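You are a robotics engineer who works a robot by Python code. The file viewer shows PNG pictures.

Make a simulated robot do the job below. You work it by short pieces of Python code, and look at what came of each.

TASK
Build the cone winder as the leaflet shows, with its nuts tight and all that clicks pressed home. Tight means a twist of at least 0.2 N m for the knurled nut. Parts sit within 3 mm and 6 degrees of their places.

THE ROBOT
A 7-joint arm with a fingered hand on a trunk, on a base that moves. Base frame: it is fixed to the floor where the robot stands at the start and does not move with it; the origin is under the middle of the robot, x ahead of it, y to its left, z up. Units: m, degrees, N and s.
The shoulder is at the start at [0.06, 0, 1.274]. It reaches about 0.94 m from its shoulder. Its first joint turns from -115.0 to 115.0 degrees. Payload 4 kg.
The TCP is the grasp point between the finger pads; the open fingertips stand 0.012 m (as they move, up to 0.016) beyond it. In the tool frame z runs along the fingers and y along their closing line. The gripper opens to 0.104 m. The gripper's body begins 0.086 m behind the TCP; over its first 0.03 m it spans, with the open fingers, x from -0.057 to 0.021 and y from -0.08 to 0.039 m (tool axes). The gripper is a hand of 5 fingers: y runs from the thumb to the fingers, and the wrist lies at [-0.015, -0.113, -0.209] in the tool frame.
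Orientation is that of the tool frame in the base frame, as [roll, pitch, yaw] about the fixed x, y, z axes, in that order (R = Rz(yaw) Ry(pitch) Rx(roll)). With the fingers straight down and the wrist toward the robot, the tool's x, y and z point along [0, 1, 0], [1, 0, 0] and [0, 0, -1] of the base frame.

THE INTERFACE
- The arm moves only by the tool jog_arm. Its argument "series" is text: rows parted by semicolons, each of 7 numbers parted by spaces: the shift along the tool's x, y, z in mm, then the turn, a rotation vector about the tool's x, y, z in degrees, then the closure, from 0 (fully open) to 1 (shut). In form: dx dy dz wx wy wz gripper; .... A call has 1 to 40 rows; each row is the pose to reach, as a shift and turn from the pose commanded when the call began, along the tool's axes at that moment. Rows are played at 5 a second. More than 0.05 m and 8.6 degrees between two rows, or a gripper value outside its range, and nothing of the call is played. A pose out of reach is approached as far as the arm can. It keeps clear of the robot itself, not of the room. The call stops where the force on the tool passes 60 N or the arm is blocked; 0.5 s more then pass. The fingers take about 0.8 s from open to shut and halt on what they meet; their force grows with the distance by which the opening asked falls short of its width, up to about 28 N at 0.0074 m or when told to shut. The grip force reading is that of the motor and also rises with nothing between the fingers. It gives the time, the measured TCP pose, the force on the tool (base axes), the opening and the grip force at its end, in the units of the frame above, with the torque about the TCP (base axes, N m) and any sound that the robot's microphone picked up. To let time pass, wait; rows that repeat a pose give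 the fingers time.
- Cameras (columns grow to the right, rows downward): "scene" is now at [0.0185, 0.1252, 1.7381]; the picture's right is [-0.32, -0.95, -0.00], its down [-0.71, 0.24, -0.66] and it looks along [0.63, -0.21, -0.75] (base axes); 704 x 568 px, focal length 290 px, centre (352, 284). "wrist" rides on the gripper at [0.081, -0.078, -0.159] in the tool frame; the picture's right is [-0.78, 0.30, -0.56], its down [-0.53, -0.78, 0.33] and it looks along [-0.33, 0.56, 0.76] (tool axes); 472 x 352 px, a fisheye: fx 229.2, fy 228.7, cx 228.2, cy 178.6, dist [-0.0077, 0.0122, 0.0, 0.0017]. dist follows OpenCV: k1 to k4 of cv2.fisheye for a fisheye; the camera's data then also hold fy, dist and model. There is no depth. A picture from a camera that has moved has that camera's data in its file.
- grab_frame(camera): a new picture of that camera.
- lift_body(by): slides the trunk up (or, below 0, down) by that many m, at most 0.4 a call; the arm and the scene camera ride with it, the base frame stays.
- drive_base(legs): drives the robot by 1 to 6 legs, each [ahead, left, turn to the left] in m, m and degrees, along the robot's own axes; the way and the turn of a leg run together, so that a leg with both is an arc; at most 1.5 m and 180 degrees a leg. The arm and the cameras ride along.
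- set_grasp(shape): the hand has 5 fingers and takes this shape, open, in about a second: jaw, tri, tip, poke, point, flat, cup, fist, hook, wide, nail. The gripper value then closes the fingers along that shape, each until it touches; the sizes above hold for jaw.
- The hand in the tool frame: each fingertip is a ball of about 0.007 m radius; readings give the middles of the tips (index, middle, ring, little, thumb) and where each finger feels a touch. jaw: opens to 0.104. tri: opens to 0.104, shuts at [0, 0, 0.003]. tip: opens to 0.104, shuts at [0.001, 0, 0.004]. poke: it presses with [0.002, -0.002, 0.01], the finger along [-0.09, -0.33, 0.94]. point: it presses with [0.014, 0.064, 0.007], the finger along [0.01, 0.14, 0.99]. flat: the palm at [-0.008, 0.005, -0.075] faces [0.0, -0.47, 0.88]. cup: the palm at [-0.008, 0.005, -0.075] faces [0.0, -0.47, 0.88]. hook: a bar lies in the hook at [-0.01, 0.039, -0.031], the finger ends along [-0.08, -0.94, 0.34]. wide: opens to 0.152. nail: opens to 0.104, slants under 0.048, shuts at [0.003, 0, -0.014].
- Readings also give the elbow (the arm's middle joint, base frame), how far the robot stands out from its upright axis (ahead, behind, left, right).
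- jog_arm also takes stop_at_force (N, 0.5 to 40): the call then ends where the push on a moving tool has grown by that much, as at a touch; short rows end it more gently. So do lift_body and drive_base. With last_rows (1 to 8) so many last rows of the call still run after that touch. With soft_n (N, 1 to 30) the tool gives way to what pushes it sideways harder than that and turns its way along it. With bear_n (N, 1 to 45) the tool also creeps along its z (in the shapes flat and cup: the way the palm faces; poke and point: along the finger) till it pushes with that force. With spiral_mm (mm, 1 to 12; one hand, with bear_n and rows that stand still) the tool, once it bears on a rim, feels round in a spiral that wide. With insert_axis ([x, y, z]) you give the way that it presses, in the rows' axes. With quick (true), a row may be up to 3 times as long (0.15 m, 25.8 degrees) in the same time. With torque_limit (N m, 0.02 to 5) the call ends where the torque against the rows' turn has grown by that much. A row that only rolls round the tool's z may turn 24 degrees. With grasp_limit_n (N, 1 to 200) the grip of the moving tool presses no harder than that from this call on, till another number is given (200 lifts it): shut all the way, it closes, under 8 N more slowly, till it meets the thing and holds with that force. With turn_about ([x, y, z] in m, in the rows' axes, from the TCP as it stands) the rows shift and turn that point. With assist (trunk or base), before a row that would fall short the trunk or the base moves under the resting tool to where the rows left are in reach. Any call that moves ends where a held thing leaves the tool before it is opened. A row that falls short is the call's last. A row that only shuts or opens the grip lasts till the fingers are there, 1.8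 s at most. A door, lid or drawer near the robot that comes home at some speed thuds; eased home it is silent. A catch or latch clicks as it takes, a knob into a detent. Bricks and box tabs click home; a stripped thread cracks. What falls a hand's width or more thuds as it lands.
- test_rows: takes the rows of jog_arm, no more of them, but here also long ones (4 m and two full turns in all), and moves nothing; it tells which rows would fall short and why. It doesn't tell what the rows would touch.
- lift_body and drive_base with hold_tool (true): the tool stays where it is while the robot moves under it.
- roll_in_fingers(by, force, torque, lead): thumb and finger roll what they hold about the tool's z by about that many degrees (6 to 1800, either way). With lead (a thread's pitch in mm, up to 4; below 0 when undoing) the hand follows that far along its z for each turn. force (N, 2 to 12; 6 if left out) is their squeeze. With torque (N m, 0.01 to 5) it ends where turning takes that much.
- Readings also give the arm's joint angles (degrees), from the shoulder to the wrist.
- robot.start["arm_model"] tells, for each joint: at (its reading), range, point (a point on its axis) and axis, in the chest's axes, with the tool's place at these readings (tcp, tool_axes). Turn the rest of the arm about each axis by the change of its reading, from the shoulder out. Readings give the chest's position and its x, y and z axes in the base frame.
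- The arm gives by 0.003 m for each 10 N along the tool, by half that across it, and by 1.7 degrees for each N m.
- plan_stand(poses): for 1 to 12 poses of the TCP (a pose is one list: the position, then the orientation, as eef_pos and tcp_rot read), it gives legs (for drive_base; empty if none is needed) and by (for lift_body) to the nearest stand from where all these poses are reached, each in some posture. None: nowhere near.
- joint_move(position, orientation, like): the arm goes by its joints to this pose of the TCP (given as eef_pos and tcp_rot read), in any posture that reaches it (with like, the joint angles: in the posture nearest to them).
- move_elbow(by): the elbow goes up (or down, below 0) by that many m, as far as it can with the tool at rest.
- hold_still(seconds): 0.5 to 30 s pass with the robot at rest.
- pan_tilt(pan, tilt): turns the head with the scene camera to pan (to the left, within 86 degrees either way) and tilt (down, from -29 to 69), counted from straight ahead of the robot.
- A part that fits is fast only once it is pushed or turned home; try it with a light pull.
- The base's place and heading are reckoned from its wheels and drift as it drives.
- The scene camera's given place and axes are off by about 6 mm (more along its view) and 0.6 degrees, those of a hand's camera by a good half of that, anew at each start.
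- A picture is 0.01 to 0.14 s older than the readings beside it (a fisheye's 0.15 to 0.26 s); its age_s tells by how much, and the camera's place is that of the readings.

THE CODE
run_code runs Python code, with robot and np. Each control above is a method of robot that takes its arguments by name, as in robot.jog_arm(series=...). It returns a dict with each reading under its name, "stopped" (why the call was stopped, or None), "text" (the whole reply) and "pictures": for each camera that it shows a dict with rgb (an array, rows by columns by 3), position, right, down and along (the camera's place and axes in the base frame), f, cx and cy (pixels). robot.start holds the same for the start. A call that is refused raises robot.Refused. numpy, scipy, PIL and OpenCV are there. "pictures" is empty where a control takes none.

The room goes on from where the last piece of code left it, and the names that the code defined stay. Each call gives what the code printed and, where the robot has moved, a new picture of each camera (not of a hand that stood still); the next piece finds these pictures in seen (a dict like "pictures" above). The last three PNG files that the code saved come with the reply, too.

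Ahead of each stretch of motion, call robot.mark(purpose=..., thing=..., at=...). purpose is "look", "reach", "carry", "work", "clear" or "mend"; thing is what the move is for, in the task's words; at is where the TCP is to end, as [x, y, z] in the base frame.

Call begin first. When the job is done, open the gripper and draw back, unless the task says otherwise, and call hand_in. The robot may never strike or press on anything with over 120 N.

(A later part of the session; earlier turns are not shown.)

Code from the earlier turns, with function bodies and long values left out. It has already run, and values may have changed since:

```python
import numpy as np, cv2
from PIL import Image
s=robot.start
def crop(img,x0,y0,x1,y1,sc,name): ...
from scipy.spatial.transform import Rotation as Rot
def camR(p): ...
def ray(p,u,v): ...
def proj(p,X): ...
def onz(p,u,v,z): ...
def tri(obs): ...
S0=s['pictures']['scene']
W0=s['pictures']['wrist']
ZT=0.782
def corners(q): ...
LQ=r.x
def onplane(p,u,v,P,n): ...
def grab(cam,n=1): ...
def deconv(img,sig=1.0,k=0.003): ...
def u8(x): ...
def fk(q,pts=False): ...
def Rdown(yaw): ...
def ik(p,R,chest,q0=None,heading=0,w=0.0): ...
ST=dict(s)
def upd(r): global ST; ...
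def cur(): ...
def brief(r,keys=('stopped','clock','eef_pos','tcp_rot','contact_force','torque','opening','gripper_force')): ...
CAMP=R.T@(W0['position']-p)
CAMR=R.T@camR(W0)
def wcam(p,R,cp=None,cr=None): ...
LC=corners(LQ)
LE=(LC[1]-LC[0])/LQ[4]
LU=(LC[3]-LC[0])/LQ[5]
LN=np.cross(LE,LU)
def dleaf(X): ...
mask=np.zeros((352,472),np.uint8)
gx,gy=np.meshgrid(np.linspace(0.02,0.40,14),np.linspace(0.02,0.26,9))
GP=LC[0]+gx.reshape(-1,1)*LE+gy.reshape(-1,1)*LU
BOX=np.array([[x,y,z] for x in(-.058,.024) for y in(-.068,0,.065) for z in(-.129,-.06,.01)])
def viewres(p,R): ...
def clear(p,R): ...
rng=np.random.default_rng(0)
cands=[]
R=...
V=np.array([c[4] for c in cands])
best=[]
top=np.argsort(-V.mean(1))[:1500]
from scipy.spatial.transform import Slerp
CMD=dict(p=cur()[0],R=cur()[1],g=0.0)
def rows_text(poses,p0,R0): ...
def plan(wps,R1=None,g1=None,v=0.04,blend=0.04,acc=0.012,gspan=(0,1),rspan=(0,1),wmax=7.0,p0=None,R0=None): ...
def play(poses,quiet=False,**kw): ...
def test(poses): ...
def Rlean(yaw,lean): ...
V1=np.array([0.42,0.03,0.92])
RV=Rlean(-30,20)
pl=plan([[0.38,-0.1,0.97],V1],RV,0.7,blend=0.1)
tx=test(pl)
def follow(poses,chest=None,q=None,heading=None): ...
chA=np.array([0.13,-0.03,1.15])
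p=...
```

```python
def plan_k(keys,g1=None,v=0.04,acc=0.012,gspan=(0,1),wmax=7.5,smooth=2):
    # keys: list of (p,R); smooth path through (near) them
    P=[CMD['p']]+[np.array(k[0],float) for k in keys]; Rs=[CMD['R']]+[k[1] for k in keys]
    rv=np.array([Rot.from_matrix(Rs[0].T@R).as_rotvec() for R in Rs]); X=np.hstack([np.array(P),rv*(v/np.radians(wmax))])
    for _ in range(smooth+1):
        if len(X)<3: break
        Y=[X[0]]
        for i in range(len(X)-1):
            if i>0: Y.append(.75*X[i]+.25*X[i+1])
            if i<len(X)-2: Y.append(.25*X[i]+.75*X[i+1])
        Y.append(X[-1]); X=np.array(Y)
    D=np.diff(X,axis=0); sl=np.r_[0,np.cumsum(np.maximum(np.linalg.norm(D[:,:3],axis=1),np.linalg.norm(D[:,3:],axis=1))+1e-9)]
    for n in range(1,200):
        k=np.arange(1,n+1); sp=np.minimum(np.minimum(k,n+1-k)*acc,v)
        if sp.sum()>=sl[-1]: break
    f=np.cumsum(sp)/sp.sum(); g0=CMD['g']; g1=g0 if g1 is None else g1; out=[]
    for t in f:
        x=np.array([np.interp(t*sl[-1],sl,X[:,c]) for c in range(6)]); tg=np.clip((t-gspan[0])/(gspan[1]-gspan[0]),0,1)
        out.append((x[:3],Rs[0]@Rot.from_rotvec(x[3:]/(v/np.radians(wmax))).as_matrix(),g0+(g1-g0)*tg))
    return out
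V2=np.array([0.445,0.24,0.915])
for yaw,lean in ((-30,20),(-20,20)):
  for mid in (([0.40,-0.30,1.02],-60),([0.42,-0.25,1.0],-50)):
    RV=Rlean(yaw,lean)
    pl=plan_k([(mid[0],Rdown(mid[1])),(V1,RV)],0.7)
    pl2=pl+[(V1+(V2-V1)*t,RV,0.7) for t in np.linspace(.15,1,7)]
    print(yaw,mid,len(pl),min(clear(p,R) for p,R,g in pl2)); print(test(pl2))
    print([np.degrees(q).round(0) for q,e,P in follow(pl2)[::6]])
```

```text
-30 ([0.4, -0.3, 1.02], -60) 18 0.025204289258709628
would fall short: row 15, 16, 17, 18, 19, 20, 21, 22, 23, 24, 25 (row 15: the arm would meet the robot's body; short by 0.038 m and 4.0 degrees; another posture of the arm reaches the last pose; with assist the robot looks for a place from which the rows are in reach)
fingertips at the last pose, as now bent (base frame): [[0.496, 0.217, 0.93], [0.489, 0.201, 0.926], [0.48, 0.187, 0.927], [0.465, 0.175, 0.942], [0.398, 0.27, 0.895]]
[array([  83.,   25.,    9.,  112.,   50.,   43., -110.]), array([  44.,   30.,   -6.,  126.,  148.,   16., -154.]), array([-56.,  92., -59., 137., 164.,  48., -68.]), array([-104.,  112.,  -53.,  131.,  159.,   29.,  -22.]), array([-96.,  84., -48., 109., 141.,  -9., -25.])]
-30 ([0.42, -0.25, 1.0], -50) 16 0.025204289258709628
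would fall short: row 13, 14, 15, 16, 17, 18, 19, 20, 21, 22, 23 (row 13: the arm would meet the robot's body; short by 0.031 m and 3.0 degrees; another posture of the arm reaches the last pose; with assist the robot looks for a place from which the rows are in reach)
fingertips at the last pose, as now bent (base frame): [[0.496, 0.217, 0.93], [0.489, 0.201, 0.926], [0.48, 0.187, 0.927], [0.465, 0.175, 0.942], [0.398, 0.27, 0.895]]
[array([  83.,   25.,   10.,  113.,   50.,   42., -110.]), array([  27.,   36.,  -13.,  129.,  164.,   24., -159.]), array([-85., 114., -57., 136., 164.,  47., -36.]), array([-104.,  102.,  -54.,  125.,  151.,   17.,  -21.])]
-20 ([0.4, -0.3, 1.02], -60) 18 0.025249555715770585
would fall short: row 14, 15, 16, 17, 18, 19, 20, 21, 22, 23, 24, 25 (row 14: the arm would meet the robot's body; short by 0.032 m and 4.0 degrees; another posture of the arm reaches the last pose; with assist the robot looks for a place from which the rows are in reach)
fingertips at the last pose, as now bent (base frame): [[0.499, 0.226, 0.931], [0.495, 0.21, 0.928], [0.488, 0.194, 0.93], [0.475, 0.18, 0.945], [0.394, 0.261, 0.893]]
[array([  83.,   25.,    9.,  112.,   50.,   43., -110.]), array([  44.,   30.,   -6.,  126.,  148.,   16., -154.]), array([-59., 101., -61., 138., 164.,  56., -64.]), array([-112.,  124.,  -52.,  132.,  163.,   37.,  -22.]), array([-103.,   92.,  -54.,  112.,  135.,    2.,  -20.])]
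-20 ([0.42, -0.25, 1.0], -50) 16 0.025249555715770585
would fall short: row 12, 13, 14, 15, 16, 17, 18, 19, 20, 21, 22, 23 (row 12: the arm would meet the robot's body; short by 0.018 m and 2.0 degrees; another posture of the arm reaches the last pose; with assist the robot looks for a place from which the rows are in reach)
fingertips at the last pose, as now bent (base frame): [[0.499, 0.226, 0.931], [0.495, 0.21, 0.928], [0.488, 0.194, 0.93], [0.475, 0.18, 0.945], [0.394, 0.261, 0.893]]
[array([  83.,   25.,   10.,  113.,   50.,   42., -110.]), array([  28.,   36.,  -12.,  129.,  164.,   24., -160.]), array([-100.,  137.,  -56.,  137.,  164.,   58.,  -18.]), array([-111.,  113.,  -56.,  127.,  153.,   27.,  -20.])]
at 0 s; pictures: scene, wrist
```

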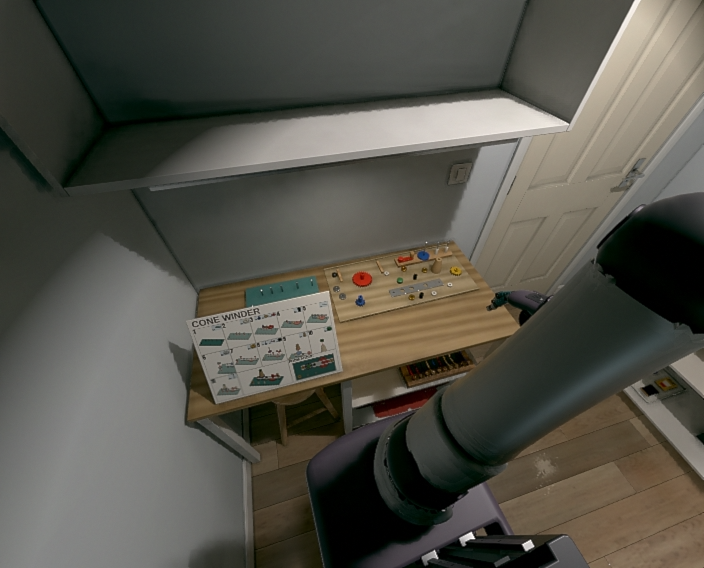

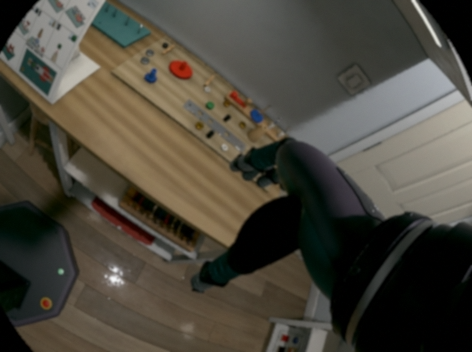

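```python
WR=np.array([-.015,-.113,-.209])
print([ (p+R@WR).round(3) for p,R,g in pl[9:14]])
cands=[]
for i in range(40000):
    p=np.array([rng.uniform(.38,.62),rng.uniform(-.10,.36),rng.uniform(.83,1.12)]); yaw=rng.uniform(-60,60); lean=rng.uniform(-10,30)
    R=Rlean(yaw,lean)
    if (p+R@WR)[0]<0.33 or clear(p,R)<0.025: continue
    cands.append((p,yaw,lean,R,viewres(p,R)))
V=np.array([c[4] for c in cands]); print(len(V))
best=[]
top=np.argsort(-V.mean(1))[:2500]
for i in top:
    sc_=np.sqrt(np.maximum(V[i],V[top])).mean(1); j=sc_.argmax(); best.append((sc_[j],i,top[j]))
best.sort(reverse=True)
for b in best[:8]:
    print(round(b[0]**2,3),[(cands[k][0],round(cands[k][1]),round(cands[k][2])) for k in b[1:]])
print(np.maximum(V[best[0][1]],V[best[0][2]]).reshape(9,14)[::-1].round(2))
```

```text
[array([ 0.294, -0.085,  1.166]), array([ 0.283, -0.054,  1.148]), array([ 0.273, -0.024,  1.13 ]), array([0.262, 0.005, 1.112]), array([0.252, 0.03 , 1.095])]
9379
0.844 [(array([ 0.5204, -0.0445,  0.9316]), 7, 24), (array([0.4427, 0.2874, 0.932 ]), -47, 6)]
0.844 [(array([0.4427, 0.2874, 0.932 ]), -47, 6), (array([ 0.5204, -0.0445,  0.9316]), 7, 24)]
0.838 [(array([0.4128, 0.0493, 0.9137]), -35, -9), (array([0.4427, 0.2874, 0.932 ]), -47, 6)]
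0.834 [(array([0.4284, 0.0509, 0.9398]), -36, -7), (array([0.4427, 0.2874, 0.932 ]), -47, 6)]
0.83 [(array([0.4313, 0.1186, 0.9372]), -56, 0), (array([0.4427, 0.2874, 0.932 ]), -47, 6)]
0.829 [(array([0.4191, 0.0993, 0.9107]), -47, -5), (array([0.4427, 0.2874, 0.932 ]), -47, 6)]
0.825 [(array([0.4224, 0.1043, 0.9477]), -48, -1), (array([0.4427, 0.2874, 0.932 ]), -47, 6)]
0.823 [(array([0.4521, 0.2282, 0.957 ]), -26, 2), (array([0.4128, 0.0493, 0.9137]), -35, -9)]
[[1.39 1.35 1.26 1.14 1.01 0.87 0.75 0.64 0.55 0.84 0.94 1.03 1.07 1.06]
 [1.33 1.3  1.22 1.11 0.98 0.85 0.73 0.63 0.74 0.84 0.95 1.05 1.14 1.16]
 [1.25 1.23 1.17 1.07 0.95 0.83 0.72 0.64 0.74 0.84 0.95 1.06 1.15 1.2 ]
 [1.16 1.13 1.08 1.02 0.92 0.81 0.7  0.65 0.74 0.84 0.96 1.07 1.16 1.21]
 [1.02 0.99 0.95 0.92 0.87 0.78 0.69 0.66 0.75 0.85 0.95 1.06 1.14 1.15]
 [0.88 0.85 0.83 0.8  0.77 0.75 0.67 0.67 0.76 0.85 0.95 1.04 1.06 1.05]
 [0.75 0.73 0.71 0.69 0.68 0.66 0.64 0.58 0.76 0.85 0.94 0.95 0.94 0.93]
 [0.64 0.62 0.61 0.6  0.59 0.58 0.57 0.56 0.51 0.84 0.85 0.84 0.82 0.81]
 [0.54 0.53 0.52 0.51 0.51 0.51 0.51 0.5  0.49 0.46 0.75 0.73 0.72 0.7 ]]
at 0 s; pictures: none, as the robot has not moved
```

```python
V1=np.array([0.425,0.045,0.935]); RV1=Rlean(-38,0); V2=np.array([0.44,0.26,0.935]); RV2=Rlean(-42,4)
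for mid in (([0.40,-0.30,1.02],-60),([0.45,-0.3,1.0],-50),([0.5,-0.3,0.98],-45)):
    pl=plan_k([(mid[0],Rdown(mid[1])),(V1,RV1)],0.7)
    pl2=pl+[(V1+(V2-V1)*t,Slerp([0,1],Rot.from_matrix([RV1,RV2]))(t).as_matrix(),0.7) for t in np.linspace(.15,1,7)]
    print(mid,len(pl),min(clear(p,R) for p,R,g in pl2)); print(test(pl2))
q,e,P=ik(V1,RV1,np.array(ST['chest position']),np.radians([-10,40,0,130,0,-50,0])); print(np.degrees(q).round(),e,P)
q,e,P=ik(V2,RV2,np.array(ST['chest position']),q); print(np.degrees(q).round(),e,P)
print(np.maximum(viewres(V1,RV1),viewres(V2,RV2)).reshape(9,14)[::-1].round(2))
```

```text
([0.4, -0.3, 1.02], -60) 18 0.030269091015460936
every row is in reach
fingertips at the last pose, as now bent (base frame): [[0.487, 0.226, 0.934], [0.477, 0.213, 0.933], [0.465, 0.2, 0.936], [0.452, 0.19, 0.954], [0.396, 0.3, 0.929]]
([0.45, -0.3, 1.0], -50) 17 0.030081167924170177
every row is in reach
fingertips at the last pose, as now bent (base frame): [[0.487, 0.226, 0.934], [0.477, 0.213, 0.933], [0.465, 0.2, 0.936], [0.452, 0.19, 0.954], [0.396, 0.3, 0.929]]
([0.5, -0.3, 0.98], -45) 18 0.02835851003547313
every row is in reach
fingertips at the last pose, as now bent (base frame): [[0.487, 0.226, 0.934], [0.477, 0.213, 0.933], [0.465, 0.2, 0.936], [0.452, 0.19, 0.954], [0.396, 0.3, 0.929]]
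[-21.  51.  -0. 127.  61. -36.  -3.] 1.1755109667690184e-05 [[0.0596 0.0015 1.174 ]
 [0.0595 0.0016 1.274 ]
 [0.1357 0.0312 1.34  ]
 [0.3132 0.1004 1.494 ]
 [0.3174 0.1012 1.3821]
 [0.3264 0.103  1.1443]
 [0.3596 0.0771 1.0883]]
[-41.  58.  10. 101. 104. -51. -24.] 5.606806092592376e-07 [[0.0596 0.0015 1.174 ]
 [0.0595 0.0016 1.274 ]
 [0.1263 0.0605 1.3297]
 [0.2818 0.1981 1.4597]
 [0.2976 0.2386 1.3565]
 [0.3313 0.3247 1.1372]
 [0.3664 0.2966 1.0835]]
[[0.   0.   1.29 1.21 1.11 0.98 0.85 0.74 0.63 0.54 0.47 1.16 1.04 0.91]
 [1.26 1.28 1.25 1.18 1.08 0.96 0.84 1.26 1.29 1.28 1.22 1.13 1.01 0.89]
 [1.19 1.21 1.19 1.13 1.04 0.93 0.82 1.18 1.21 1.21 1.17 1.09 0.98 0.86]
 [1.11 1.13 1.1  1.05 0.99 0.9  0.79 1.1  1.13 1.11 1.07 1.02 0.94 0.84]
 [1.02 1.   0.97 0.94 0.9  0.86 0.77 1.02 1.   0.97 0.94 0.91 0.87 0.8 ]
 [0.89 0.87 0.84 0.82 0.79 0.77 0.9  0.88 0.87 0.84 0.82 0.8  0.77 0.75]
 [0.76 0.74 0.72 0.71 0.69 0.67 0.78 0.76 0.74 0.72 0.71 0.69 0.67 0.66]
 [0.66 0.64 0.62 0.61 0.6  0.59 0.67 0.65 0.63 0.62 0.6  0.59 0.59 0.58]
 [0.56 0.55 0.53 0.52 0.52 0.51 0.58 0.5  0.54 0.53 0.52 0.51 0.51 0.51]]
at 0 s; pictures: scene, wrist
```

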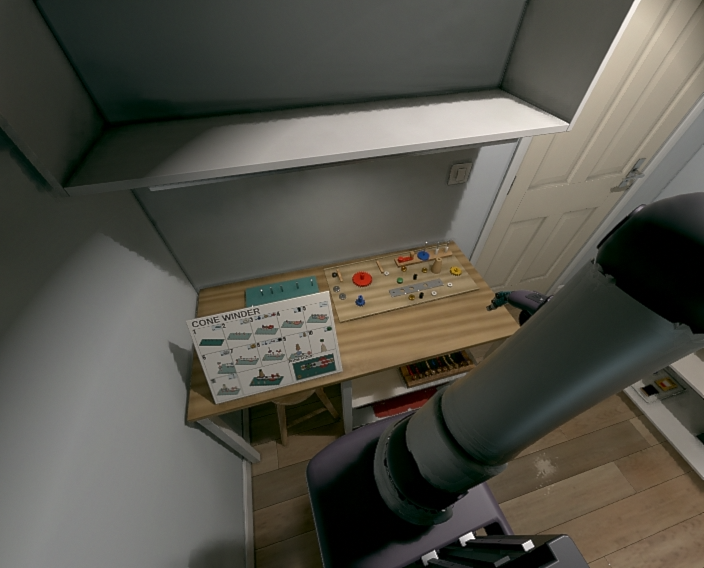

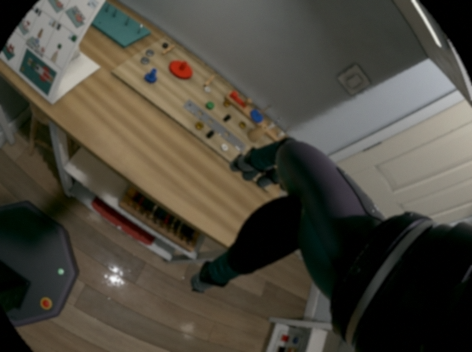

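```python
V1=np.array([0.415,0.05,0.912]); RV1=Rlean(-38,0); V2=np.array([0.428,0.26,0.912]); RV2=Rlean(-42,4)
pl=plan_k([([0.45,-0.3,1.0],Rdown(-50)),(V1,RV1)],0.6)
tx=test(pl); print(tx, min(clear(p,R) for p,R,g in pl))
def rectify(c,sc=3.5,x0=0,x1=0.42,y0=0,y1=0.3,key='dc',LC_=None):
    xs=np.arange(x0,x1,0.001/sc); ys=np.arange(y1,y0,-0.001/sc); X=LC[0]+xs[None,:,None]*LE+ys[:,None,None]*LU
    uv=proj(c,X).astype(np.float32)
    return u8(cv2.remap(c[key].astype(np.float32),uv[...,0],uv[...,1],cv2.INTER_LANCZOS4))
VIEWS=[]
def look(n=8,k=0.003):
    c=grab('wrist',n); c['dc']=deconv(c['avg'],1.0,k); c['tcp']=cur(); c['base']=ST['robot x, y, heading']; del c['stack']; VIEWS.append(c); return c
if 'every row' in tx:
    robot.mark(purpose='look',thing='leaflet',at=V1.tolist())
    upd(robot.set_grasp(shape='nail'))
    r=play(pl); print(r['text'])
    L1=look(24,0.0015)
    Image.fromarray(np.clip(rectify(L1,5,0.18,0.43,-0.005,0.305)*1.3,0,255).astype(np.uint8)).save('a.png')
```

```text
every row is in reach
fingertips at the last pose, as now bent (base frame): [[0.464, 0.019, 0.909], [0.454, 0.005, 0.908], [0.444, -0.008, 0.912], [0.433, -0.019, 0.931], [0.368, 0.087, 0.909]] 0.027618246845330593
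{'stopped': None, 'clock': 6.1, 'eef_pos': [0.4155, 0.0526, 0.9114], 'tcp_rot': [179.7, 0.3, 51.6], 'contact_force': [0.4, 0.6, 0.2], 'torque': [0.02, 0.0, 0.03], 'opening': 0.0418, 'gripper_force': 0.0}
clock: 6.1
eef_pos: [0.4155, 0.0526, 0.9114]
tcp_rot: [179.7, 0.3, 51.6]
contact_force: [0.4, 0.6, 0.2]
torque: [0.02, 0.0, 0.03]
opening: 0.0418
gripper_force: 0.0
shape: nail
fingertips: [[0.0003, 0.0279, -0.014], [-0.0091, -0.0039, -0.0474], [-0.0253, -0.0071, -0.0546], [-0.037, -0.0081, -0.0619], [0.0017, -0.0278, -0.0151]]
joint angles: [-67.9, 73.2, -43.7, 125.7, 160.8, 13.2, -70.8]
elbow: [0.1829, 0.3084, 1.3783]
joints allow a turn about the tool's z of: [290.0, -70.0]
trunk travel left (down, up): [-0.854, 0.136]
robot x, y, heading: [0.0018, 0.0005, -0.0]
stands out: [0.475, 0.276, 0.397, 0.276]
chest position: [0.0006, 0.0026, 1.2741]
chest axes: [[1.0, 0.0, -0.001], [0.0, 1.0, -0.0017], [0.001, 0.0017, 1.0]]
head pan, tilt: [-18.8, 48.4]
at 6 s; pictures: scene, wrist, a.png
```

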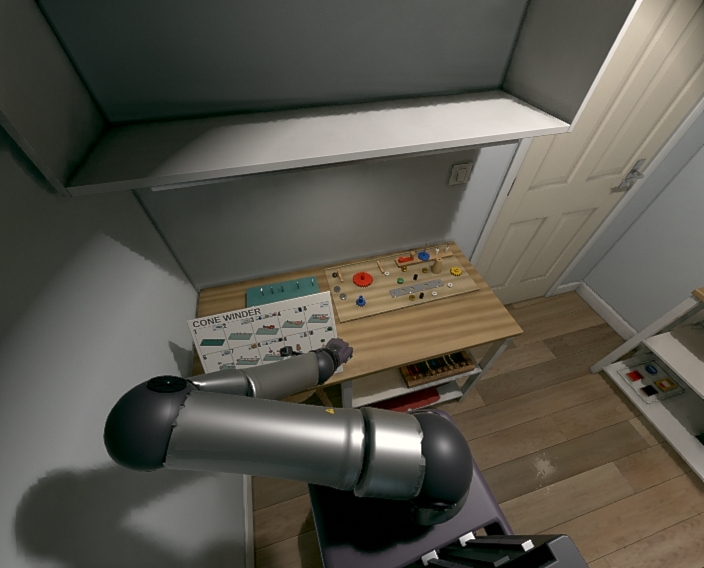

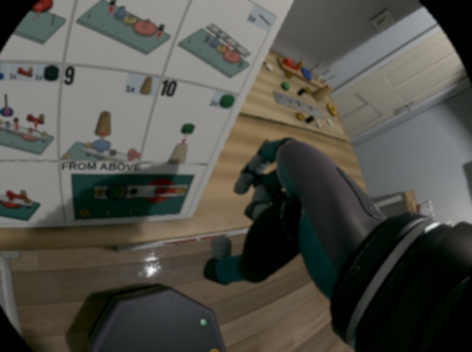

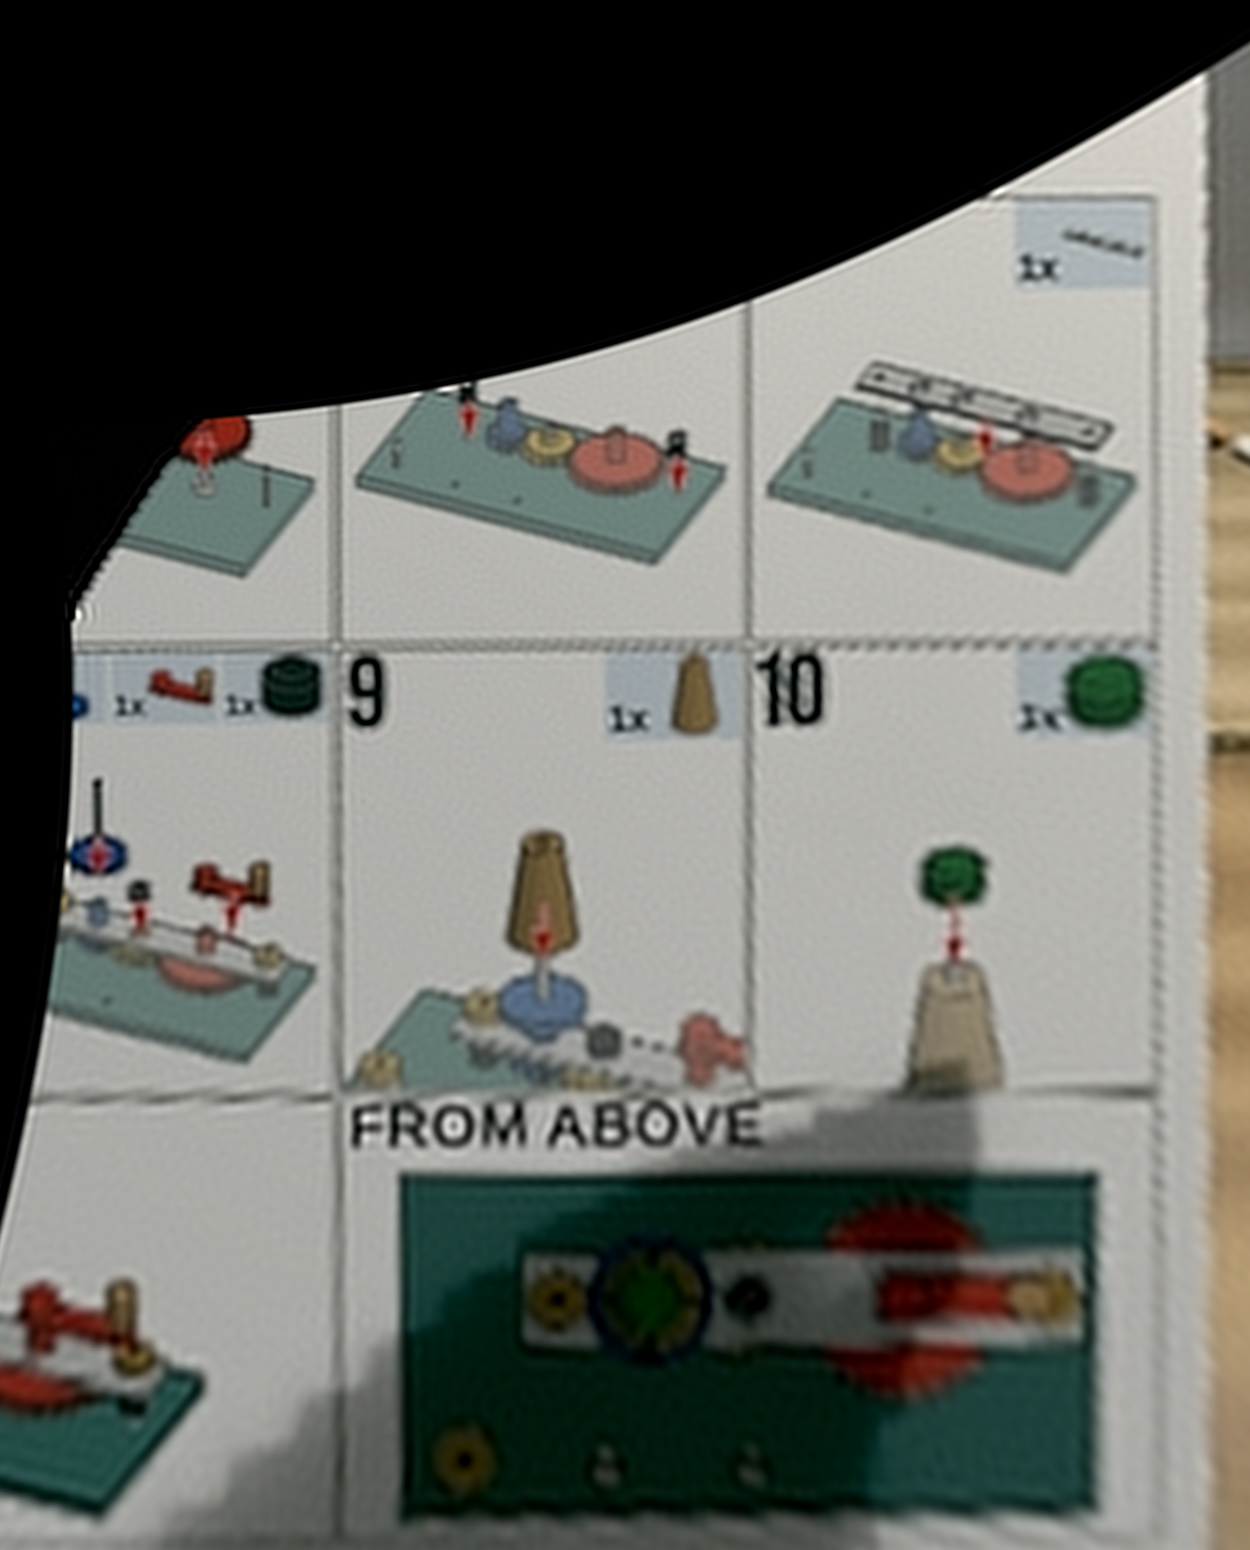

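```python
qn=np.radians(ST['joint angles']); ch=np.array(ST['chest position'])
print(fk(qn)[:3,3]+ch, ST['eef_pos'])
def jsim(q0,q1,n=21):
    out=[]
    for t in np.linspace(0,1,n):
        T,P,A=fk(q0+(q1-q0)*t,True); out.append((T[:3,3]+ch,T[:3,:3],P+ch))
    return out
for V2,RV2 in (([0.445,0.22,0.95],Rlean(-30,5)),([0.44,0.24,0.945],Rlean(-38,5)),([0.435,0.22,0.95],Rlean(-32,8))):
    V2=np.array(V2)
    print(viewres(V2,RV2).reshape(9,14)[::-1].round(1)[:,:11])
    for seed in ([-30,50,0,120,60,-40,0],[-60,60,-30,115,120,-20,-30],[-70,70,-40,110,140,-10,-50]):
        q,e,P=ik(V2,RV2,ch,np.radians(seed)); o=jsim(qn,q)
        print(np.degrees(q).round(),round(e,4),'elbow',P[3],'wrist',P[5],'clear',round(min(clear(p,R) for p,R,_ in o),3),round(clear(V2,RV2),3),'minwristx',min(x[2][5][0] for x in o).round(3),'mid',o[10][0])
```

```text
[0.4155 0.0546 0.9107] [0.4155, 0.0526, 0.9114]
[[0.  1.1 1.1 1.1 1.1 1.  1.  0.9 0.8 0.7 0.6]
 [1.  1.1 1.1 1.1 1.1 1.  0.9 0.8 0.7 0.7 0.6]
 [1.  1.  1.1 1.1 1.  1.  0.9 0.8 0.7 0.6 0.6]
 [0.9 1.  1.  1.  1.  0.9 0.9 0.8 0.7 0.  0. ]
 [0.9 0.9 0.9 0.9 0.9 0.9 0.8 0.8 0.7 0.  0. ]
 [0.8 0.8 0.8 0.8 0.8 0.8 0.7 0.7 0.7 0.6 0. ]
 [0.7 0.7 0.7 0.7 0.7 0.7 0.7 0.6 0.6 0.6 0.5]
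 [0.7 0.6 0.6 0.6 0.6 0.6 0.6 0.6 0.6 0.5 0.5]
 [0.6 0.6 0.5 0.5 0.5 0.5 0.5 0.5 0.5 0.5 0.5]]
[-41.  53.   4. 112.  88. -42. -19.] 0.0 elbow [0.27   0.1859 1.4867] wrist [0.3214 0.2637 1.1492] clear 0.027 0.031 minwristx 0.313 mid [0.352  0.1031 0.8774]
[-71.  59. -30. 112. 114. -17. -29.] 0.0 elbow [0.156  0.2861 1.4569] wrist [0.3214 0.2637 1.1492] clear 0.027 0.031 minwristx 0.317 mid [0.4131 0.13   0.9107]
[-79.  63. -40. 112. 140. -10. -50.] 0.0 elbow [0.1203 0.31   1.432 ] wrist [0.3214 0.2637 1.1492] clear 0.023 0.031 minwristx 0.317 mid [0.4306 0.1347 0.9203]
[[0.  1.2 1.2 1.2 1.1 1.  0.9 0.8 0.7 0.6 0.5]
 [1.1 1.2 1.2 1.1 1.1 1.  0.9 0.8 0.7 0.6 0.5]
 [1.1 1.1 1.1 1.1 1.  1.  0.9 0.8 0.7 0.6 0.5]
 [1.  1.  1.1 1.  1.  0.9 0.8 0.7 0.7 0.6 0. ]
 [1.  1.  0.9 0.9 0.9 0.8 0.8 0.7 0.6 0.  0. ]
 [0.9 0.8 0.8 0.8 0.8 0.8 0.7 0.7 0.6 0.  0. ]
 [0.8 0.7 0.7 0.7 0.7 0.7 0.6 0.6 0.6 0.6 0. ]
 [0.7 0.6 0.6 0.6 0.6 0.6 0.6 0.6 0.6 0.5 0.5]
 [0.6 0.6 0.5 0.5 0.5 0.5 0.5 0.5 0.5 0.5 0.5]]
[-42.  55.   8. 107.  99. -47. -22.] 0.0 elbow [0.2734 0.1945 1.4755] wrist [0.3235 0.298  1.1449] clear 0.027 0.036 minwristx 0.315 mid [0.3541 0.1177 0.8697]
[-66.  57. -21. 107. 124. -28. -34.] 0.0 elbow [0.1787 0.2734 1.4626] wrist [0.3235 0.298  1.1449] clear 0.027 0.036 minwristx 0.317 mid [0.408  0.1391 0.8999]
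[-76.  62. -33. 107. 144. -21. -49.] 0.0 elbow [0.1363 0.3017 1.4406] wrist [0.3235 0.298  1.1448] clear 0.022 0.036 minwristx 0.317 mid [0.4283 0.1438 0.9125]
[[1.  1.  1.1 1.1 1.  1.  0.9 0.8 0.7 0.7 0.6]
 [1.  1.  1.  1.1 1.  1.  0.9 0.8 0.7 0.6 0.6]
 [0.9 1.  1.  1.  1.  1.  0.9 0.8 0.7 0.6 0.6]
 [0.9 0.9 1.  1.  1.  0.9 0.9 0.8 0.7 0.  0. ]
 [0.9 0.9 0.9 0.9 0.9 0.9 0.8 0.8 0.7 0.  0. ]
 [0.8 0.8 0.8 0.8 0.8 0.8 0.7 0.7 0.7 0.6 0. ]
 [0.8 0.7 0.7 0.7 0.7 0.7 0.7 0.7 0.6 0.6 0.5]
 [0.7 0.7 0.6 0.6 0.6 0.6 0.6 0.6 0.6 0.6 0.5]
 [0.6 0.6 0.6 0.6 0.5 0.5 0.5 0.5 0.  0.5 0.5]]
[-43.  53.   5. 114.  86. -46. -13.] 0.0 elbow [0.2669 0.1935 1.483 ] wrist [0.3027 0.2673 1.1427] clear 0.027 0.042 minwristx 0.302 mid [0.3445 0.0961 0.8779]
[-76.  61. -33. 114. 114. -17. -23.] 0.0 elbow [0.1317 0.2995 1.4465] wrist [0.3027 0.2673 1.1427] clear 0.027 0.042 minwristx 0.303 mid [0.4107 0.1289 0.913 ]
[-84.  66. -42. 114. 142. -10. -45.] 0.0 elbow [0.0927 0.321  1.4176] wrist [0.3027 0.2673 1.1427] clear 0.025 0.042 minwristx 0.303 mid [0.4281 0.1341 0.9223]
at 6 s; pictures: none, as the robot has not moved
```

```python
def jmove(p,R,like=None):
    kw=dict(position=[float(x) for x in p],orientation=[float(x) for x in Rot.from_matrix(R).as_euler('xyz',degrees=True)])
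    if like is not None: kw['like']=[float(x) for x in like]
    r=upd(robot.joint_move(**kw)); CMD['p'],CMD['R']=np.array(p,float),R.copy(); brief(r); print(r['joint angles'],r['elbow']); return r
V2=np.array([0.445,0.215,0.95]); RV2=Rlean(-30,5)
robot.mark(purpose='look',thing='leaflet',at=V2.tolist())
jmove(V2,RV2,[-41,53,4,112,88,-42,-19])
L2=look(24,0.0015)
def sv(im,name,g=1.3): Image.fromarray(np.clip(im*g,0,255).astype(np.uint8)).save(name)
sv(rectify(L2,6,0.0,0.26,0.165,0.305),'a.png'); sv(rectify(L2,6,0.0,0.26,0.0,0.19),'b.png'); sv(rectify(L2,7,0.16,0.36,0.17,0.29),'c.png')
```

```text
{'stopped': None, 'clock': 8.7, 'eef_pos': [0.4456, 0.2162, 0.9505], 'tcp_rot': [175.6, -2.5, 60.0], 'contact_force': [0.9, 0.2, 0.2], 'torque': [-0.06, 0.01, 0.06], 'opening': 0.0418, 'gripper_force': 0.0}
[-40.8, 52.3, 4.3, 112.9, 87.4, -42.0, -19.1] [0.2694, 0.1784, 1.49]
at 9 s; pictures: scene, wrist, a.png, b.png, c.png
```

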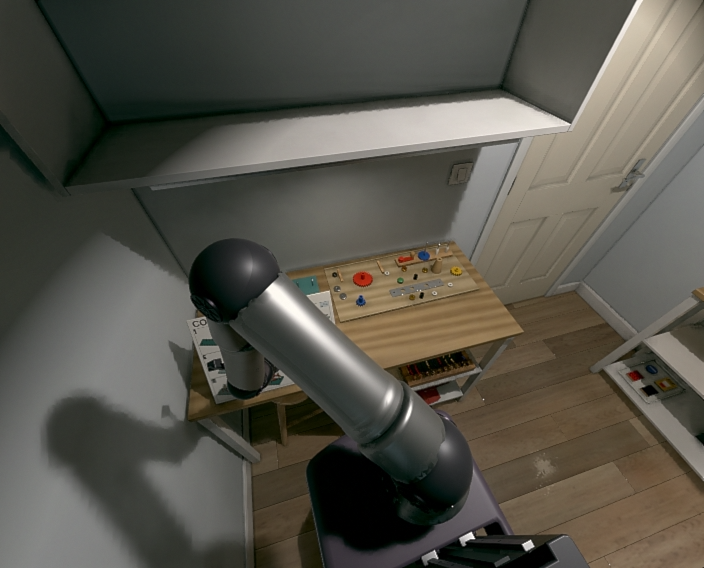

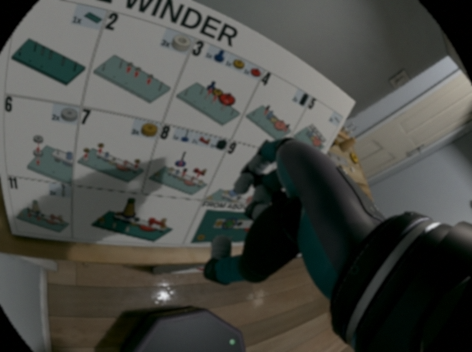

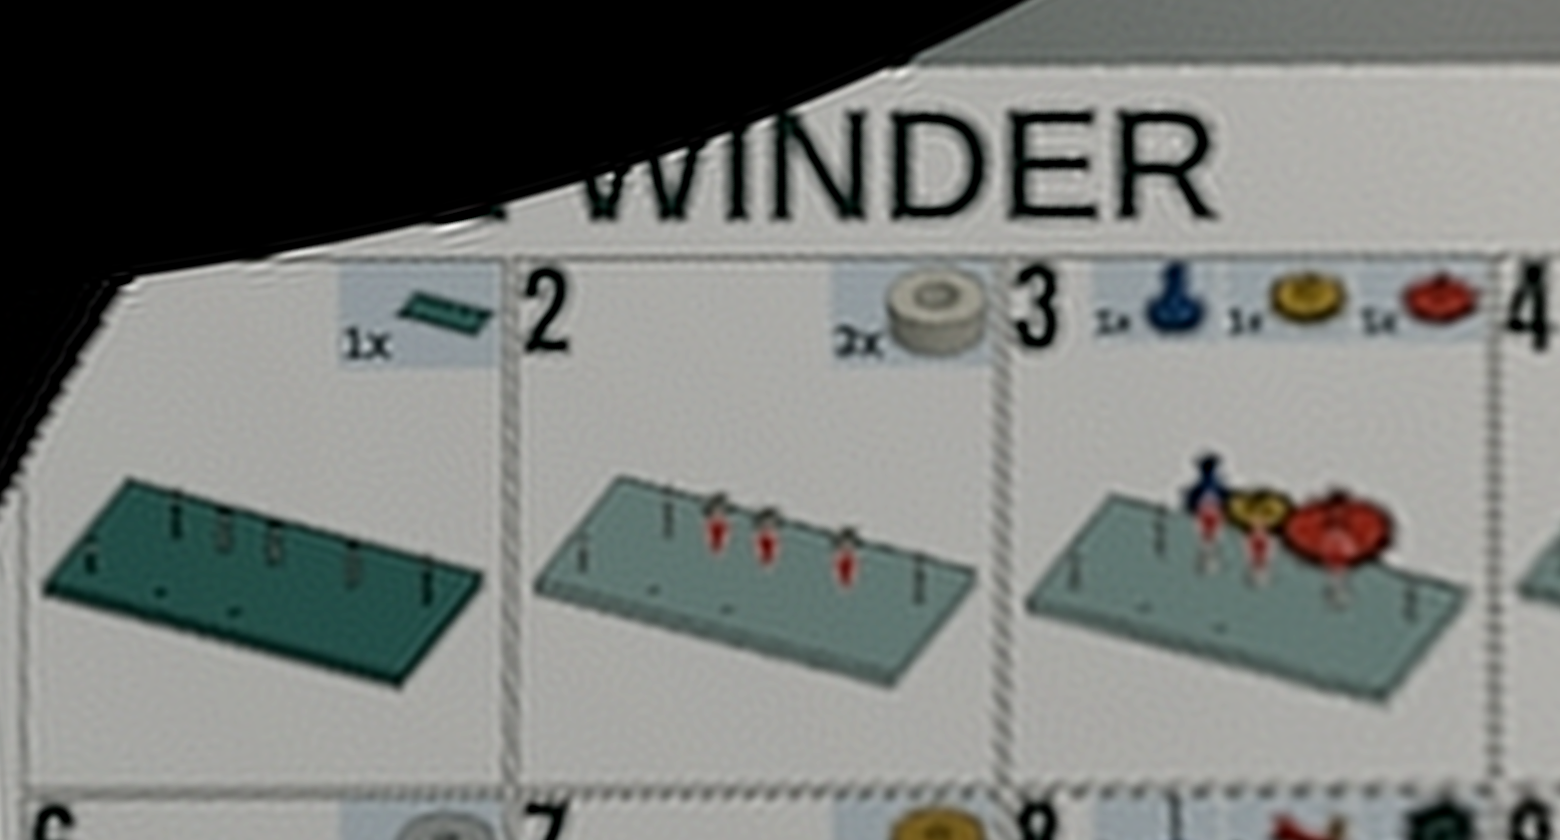

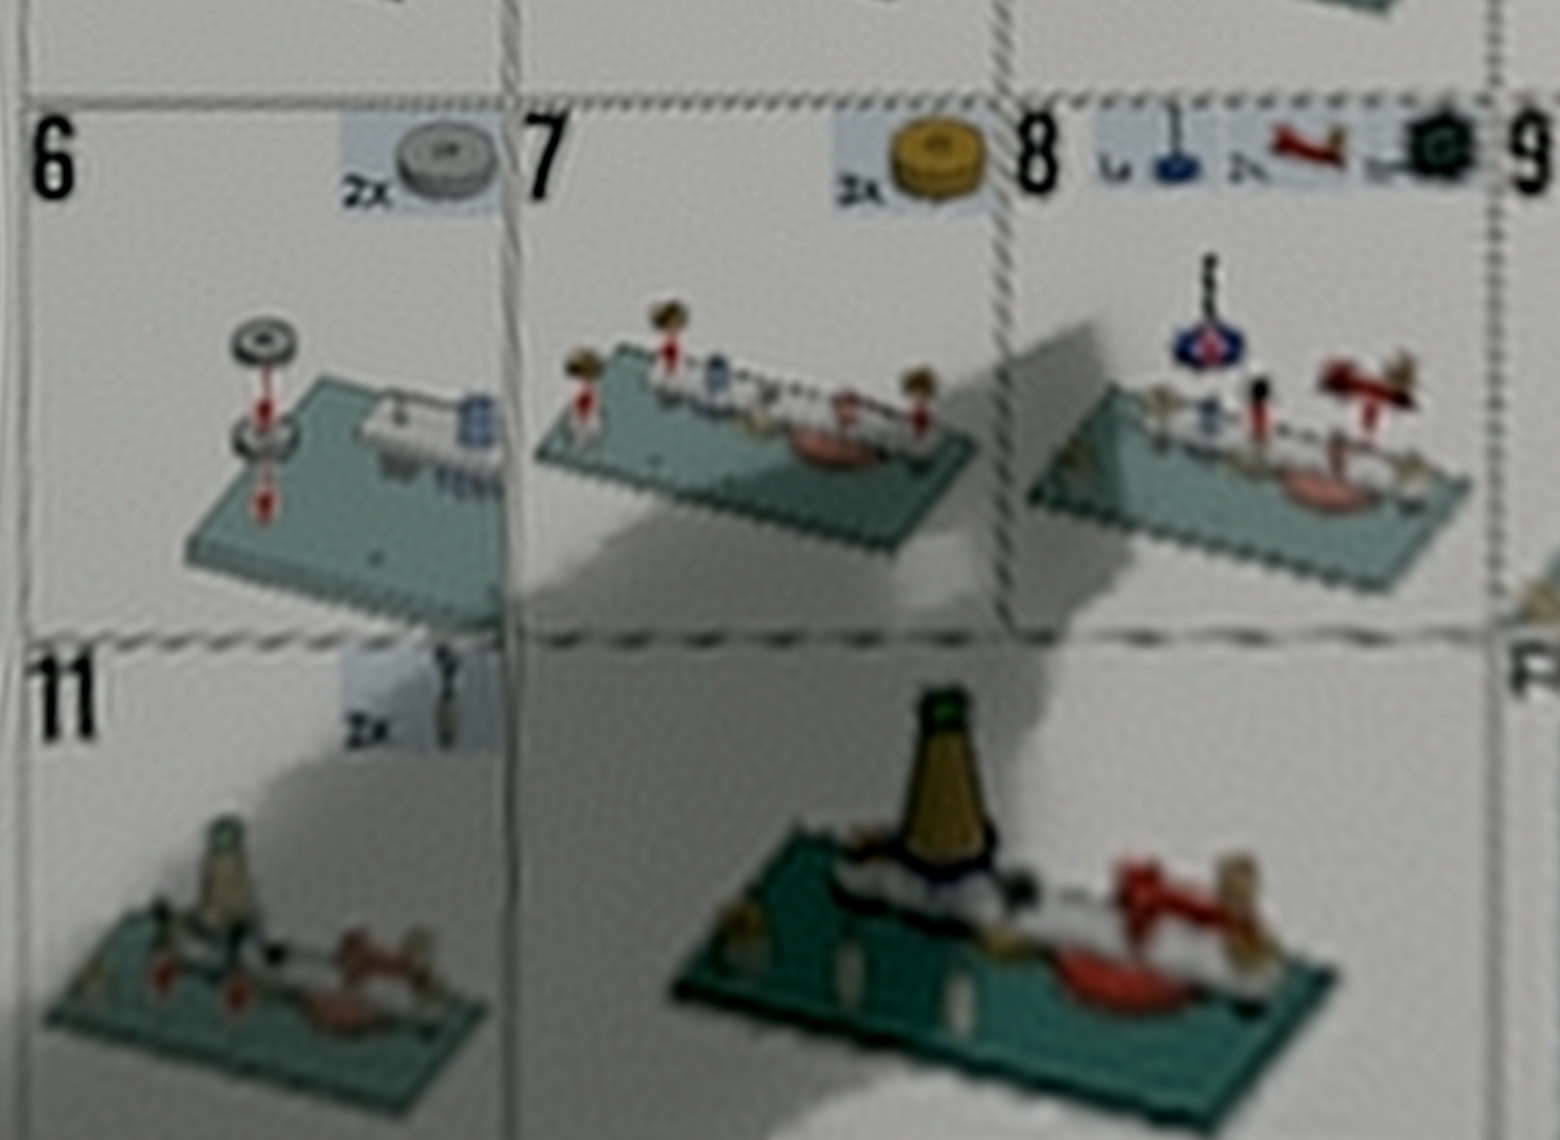

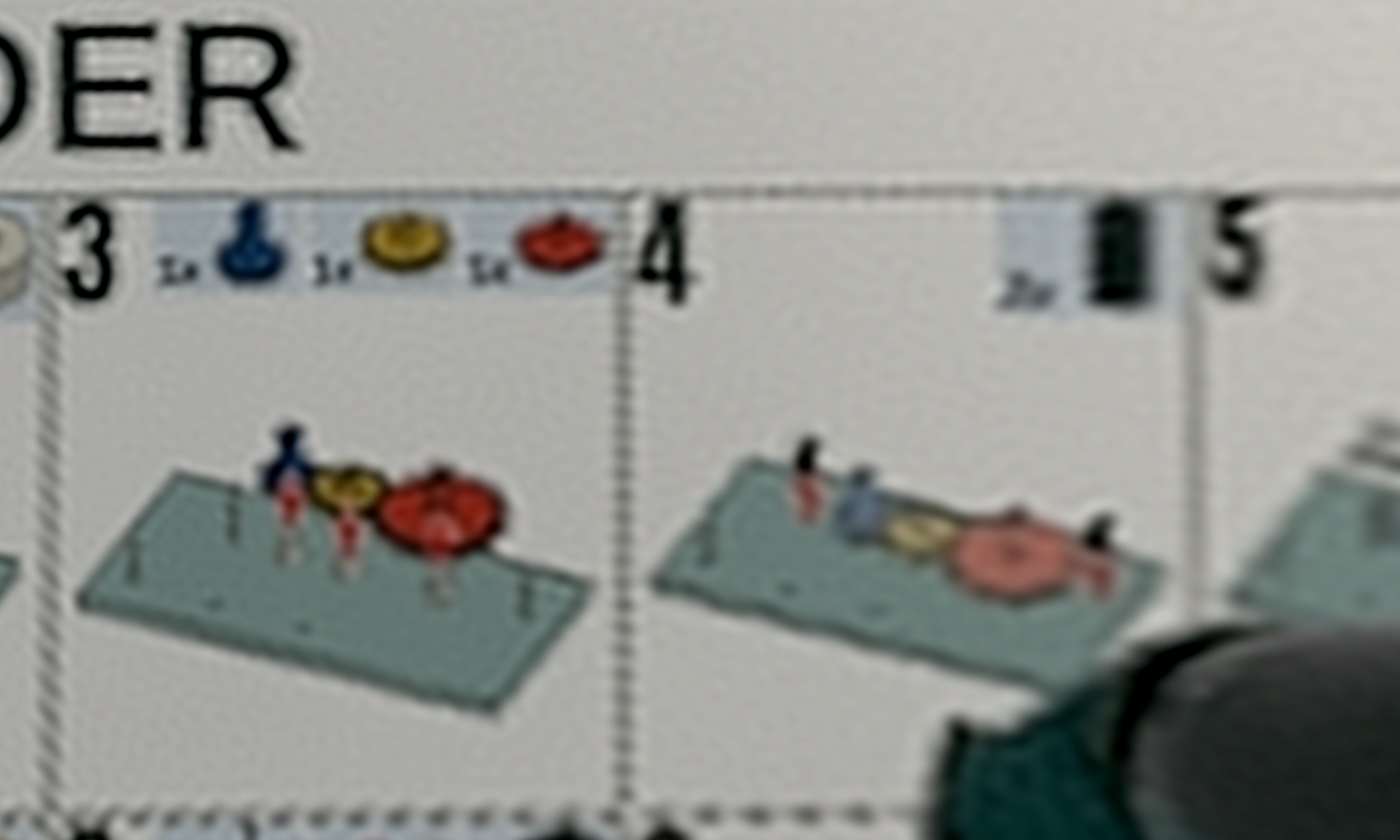

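```python
X,e=tri([(W0,61,271.5),(L1,204,322.5),(L2,232.5,342)]); print(X,e)
for c,pts in ((L1,[(113,298),(157,284),(207,304),(90,333)]),(W0,[(33,201),(66,228),(79,266),(62,312)])):
    for u,v in pts: print(onz(c,u,v,X[2]))
S1=seen['scene']
crop(u8(S1['rgb']*1.5),230,320,560,470,4,'a.png')
crop(u8(W0['rgb']*1.5),0,80,260,340,4,'b.png')
print(tri([(S0,409,404),(W0,122,222)]))
```

```text
[ 0.081  -0.1888  0.2586] [array([-0.7,  0.7]), array([-0.6, -0.3]), array([ 0.6, -0.6])]
[0.2694 0.1117 0.2586]
[ 0.2819 -0.0549  0.2586]
[ 0.1476 -0.2264  0.2586]
[0.1679 0.2248 0.2586]
[0.2693 0.0676 0.2586]
[ 0.2568 -0.1232  0.2586]
[ 0.1463 -0.248   0.2586]
[-0.0687 -0.2627  0.2586]
(array([ 0.4305, -0.3301,  0.1819]), [array([-0. , -0.1]), array([-0. ,  0.1])])
at 9 s; pictures: a.png, b.png
```

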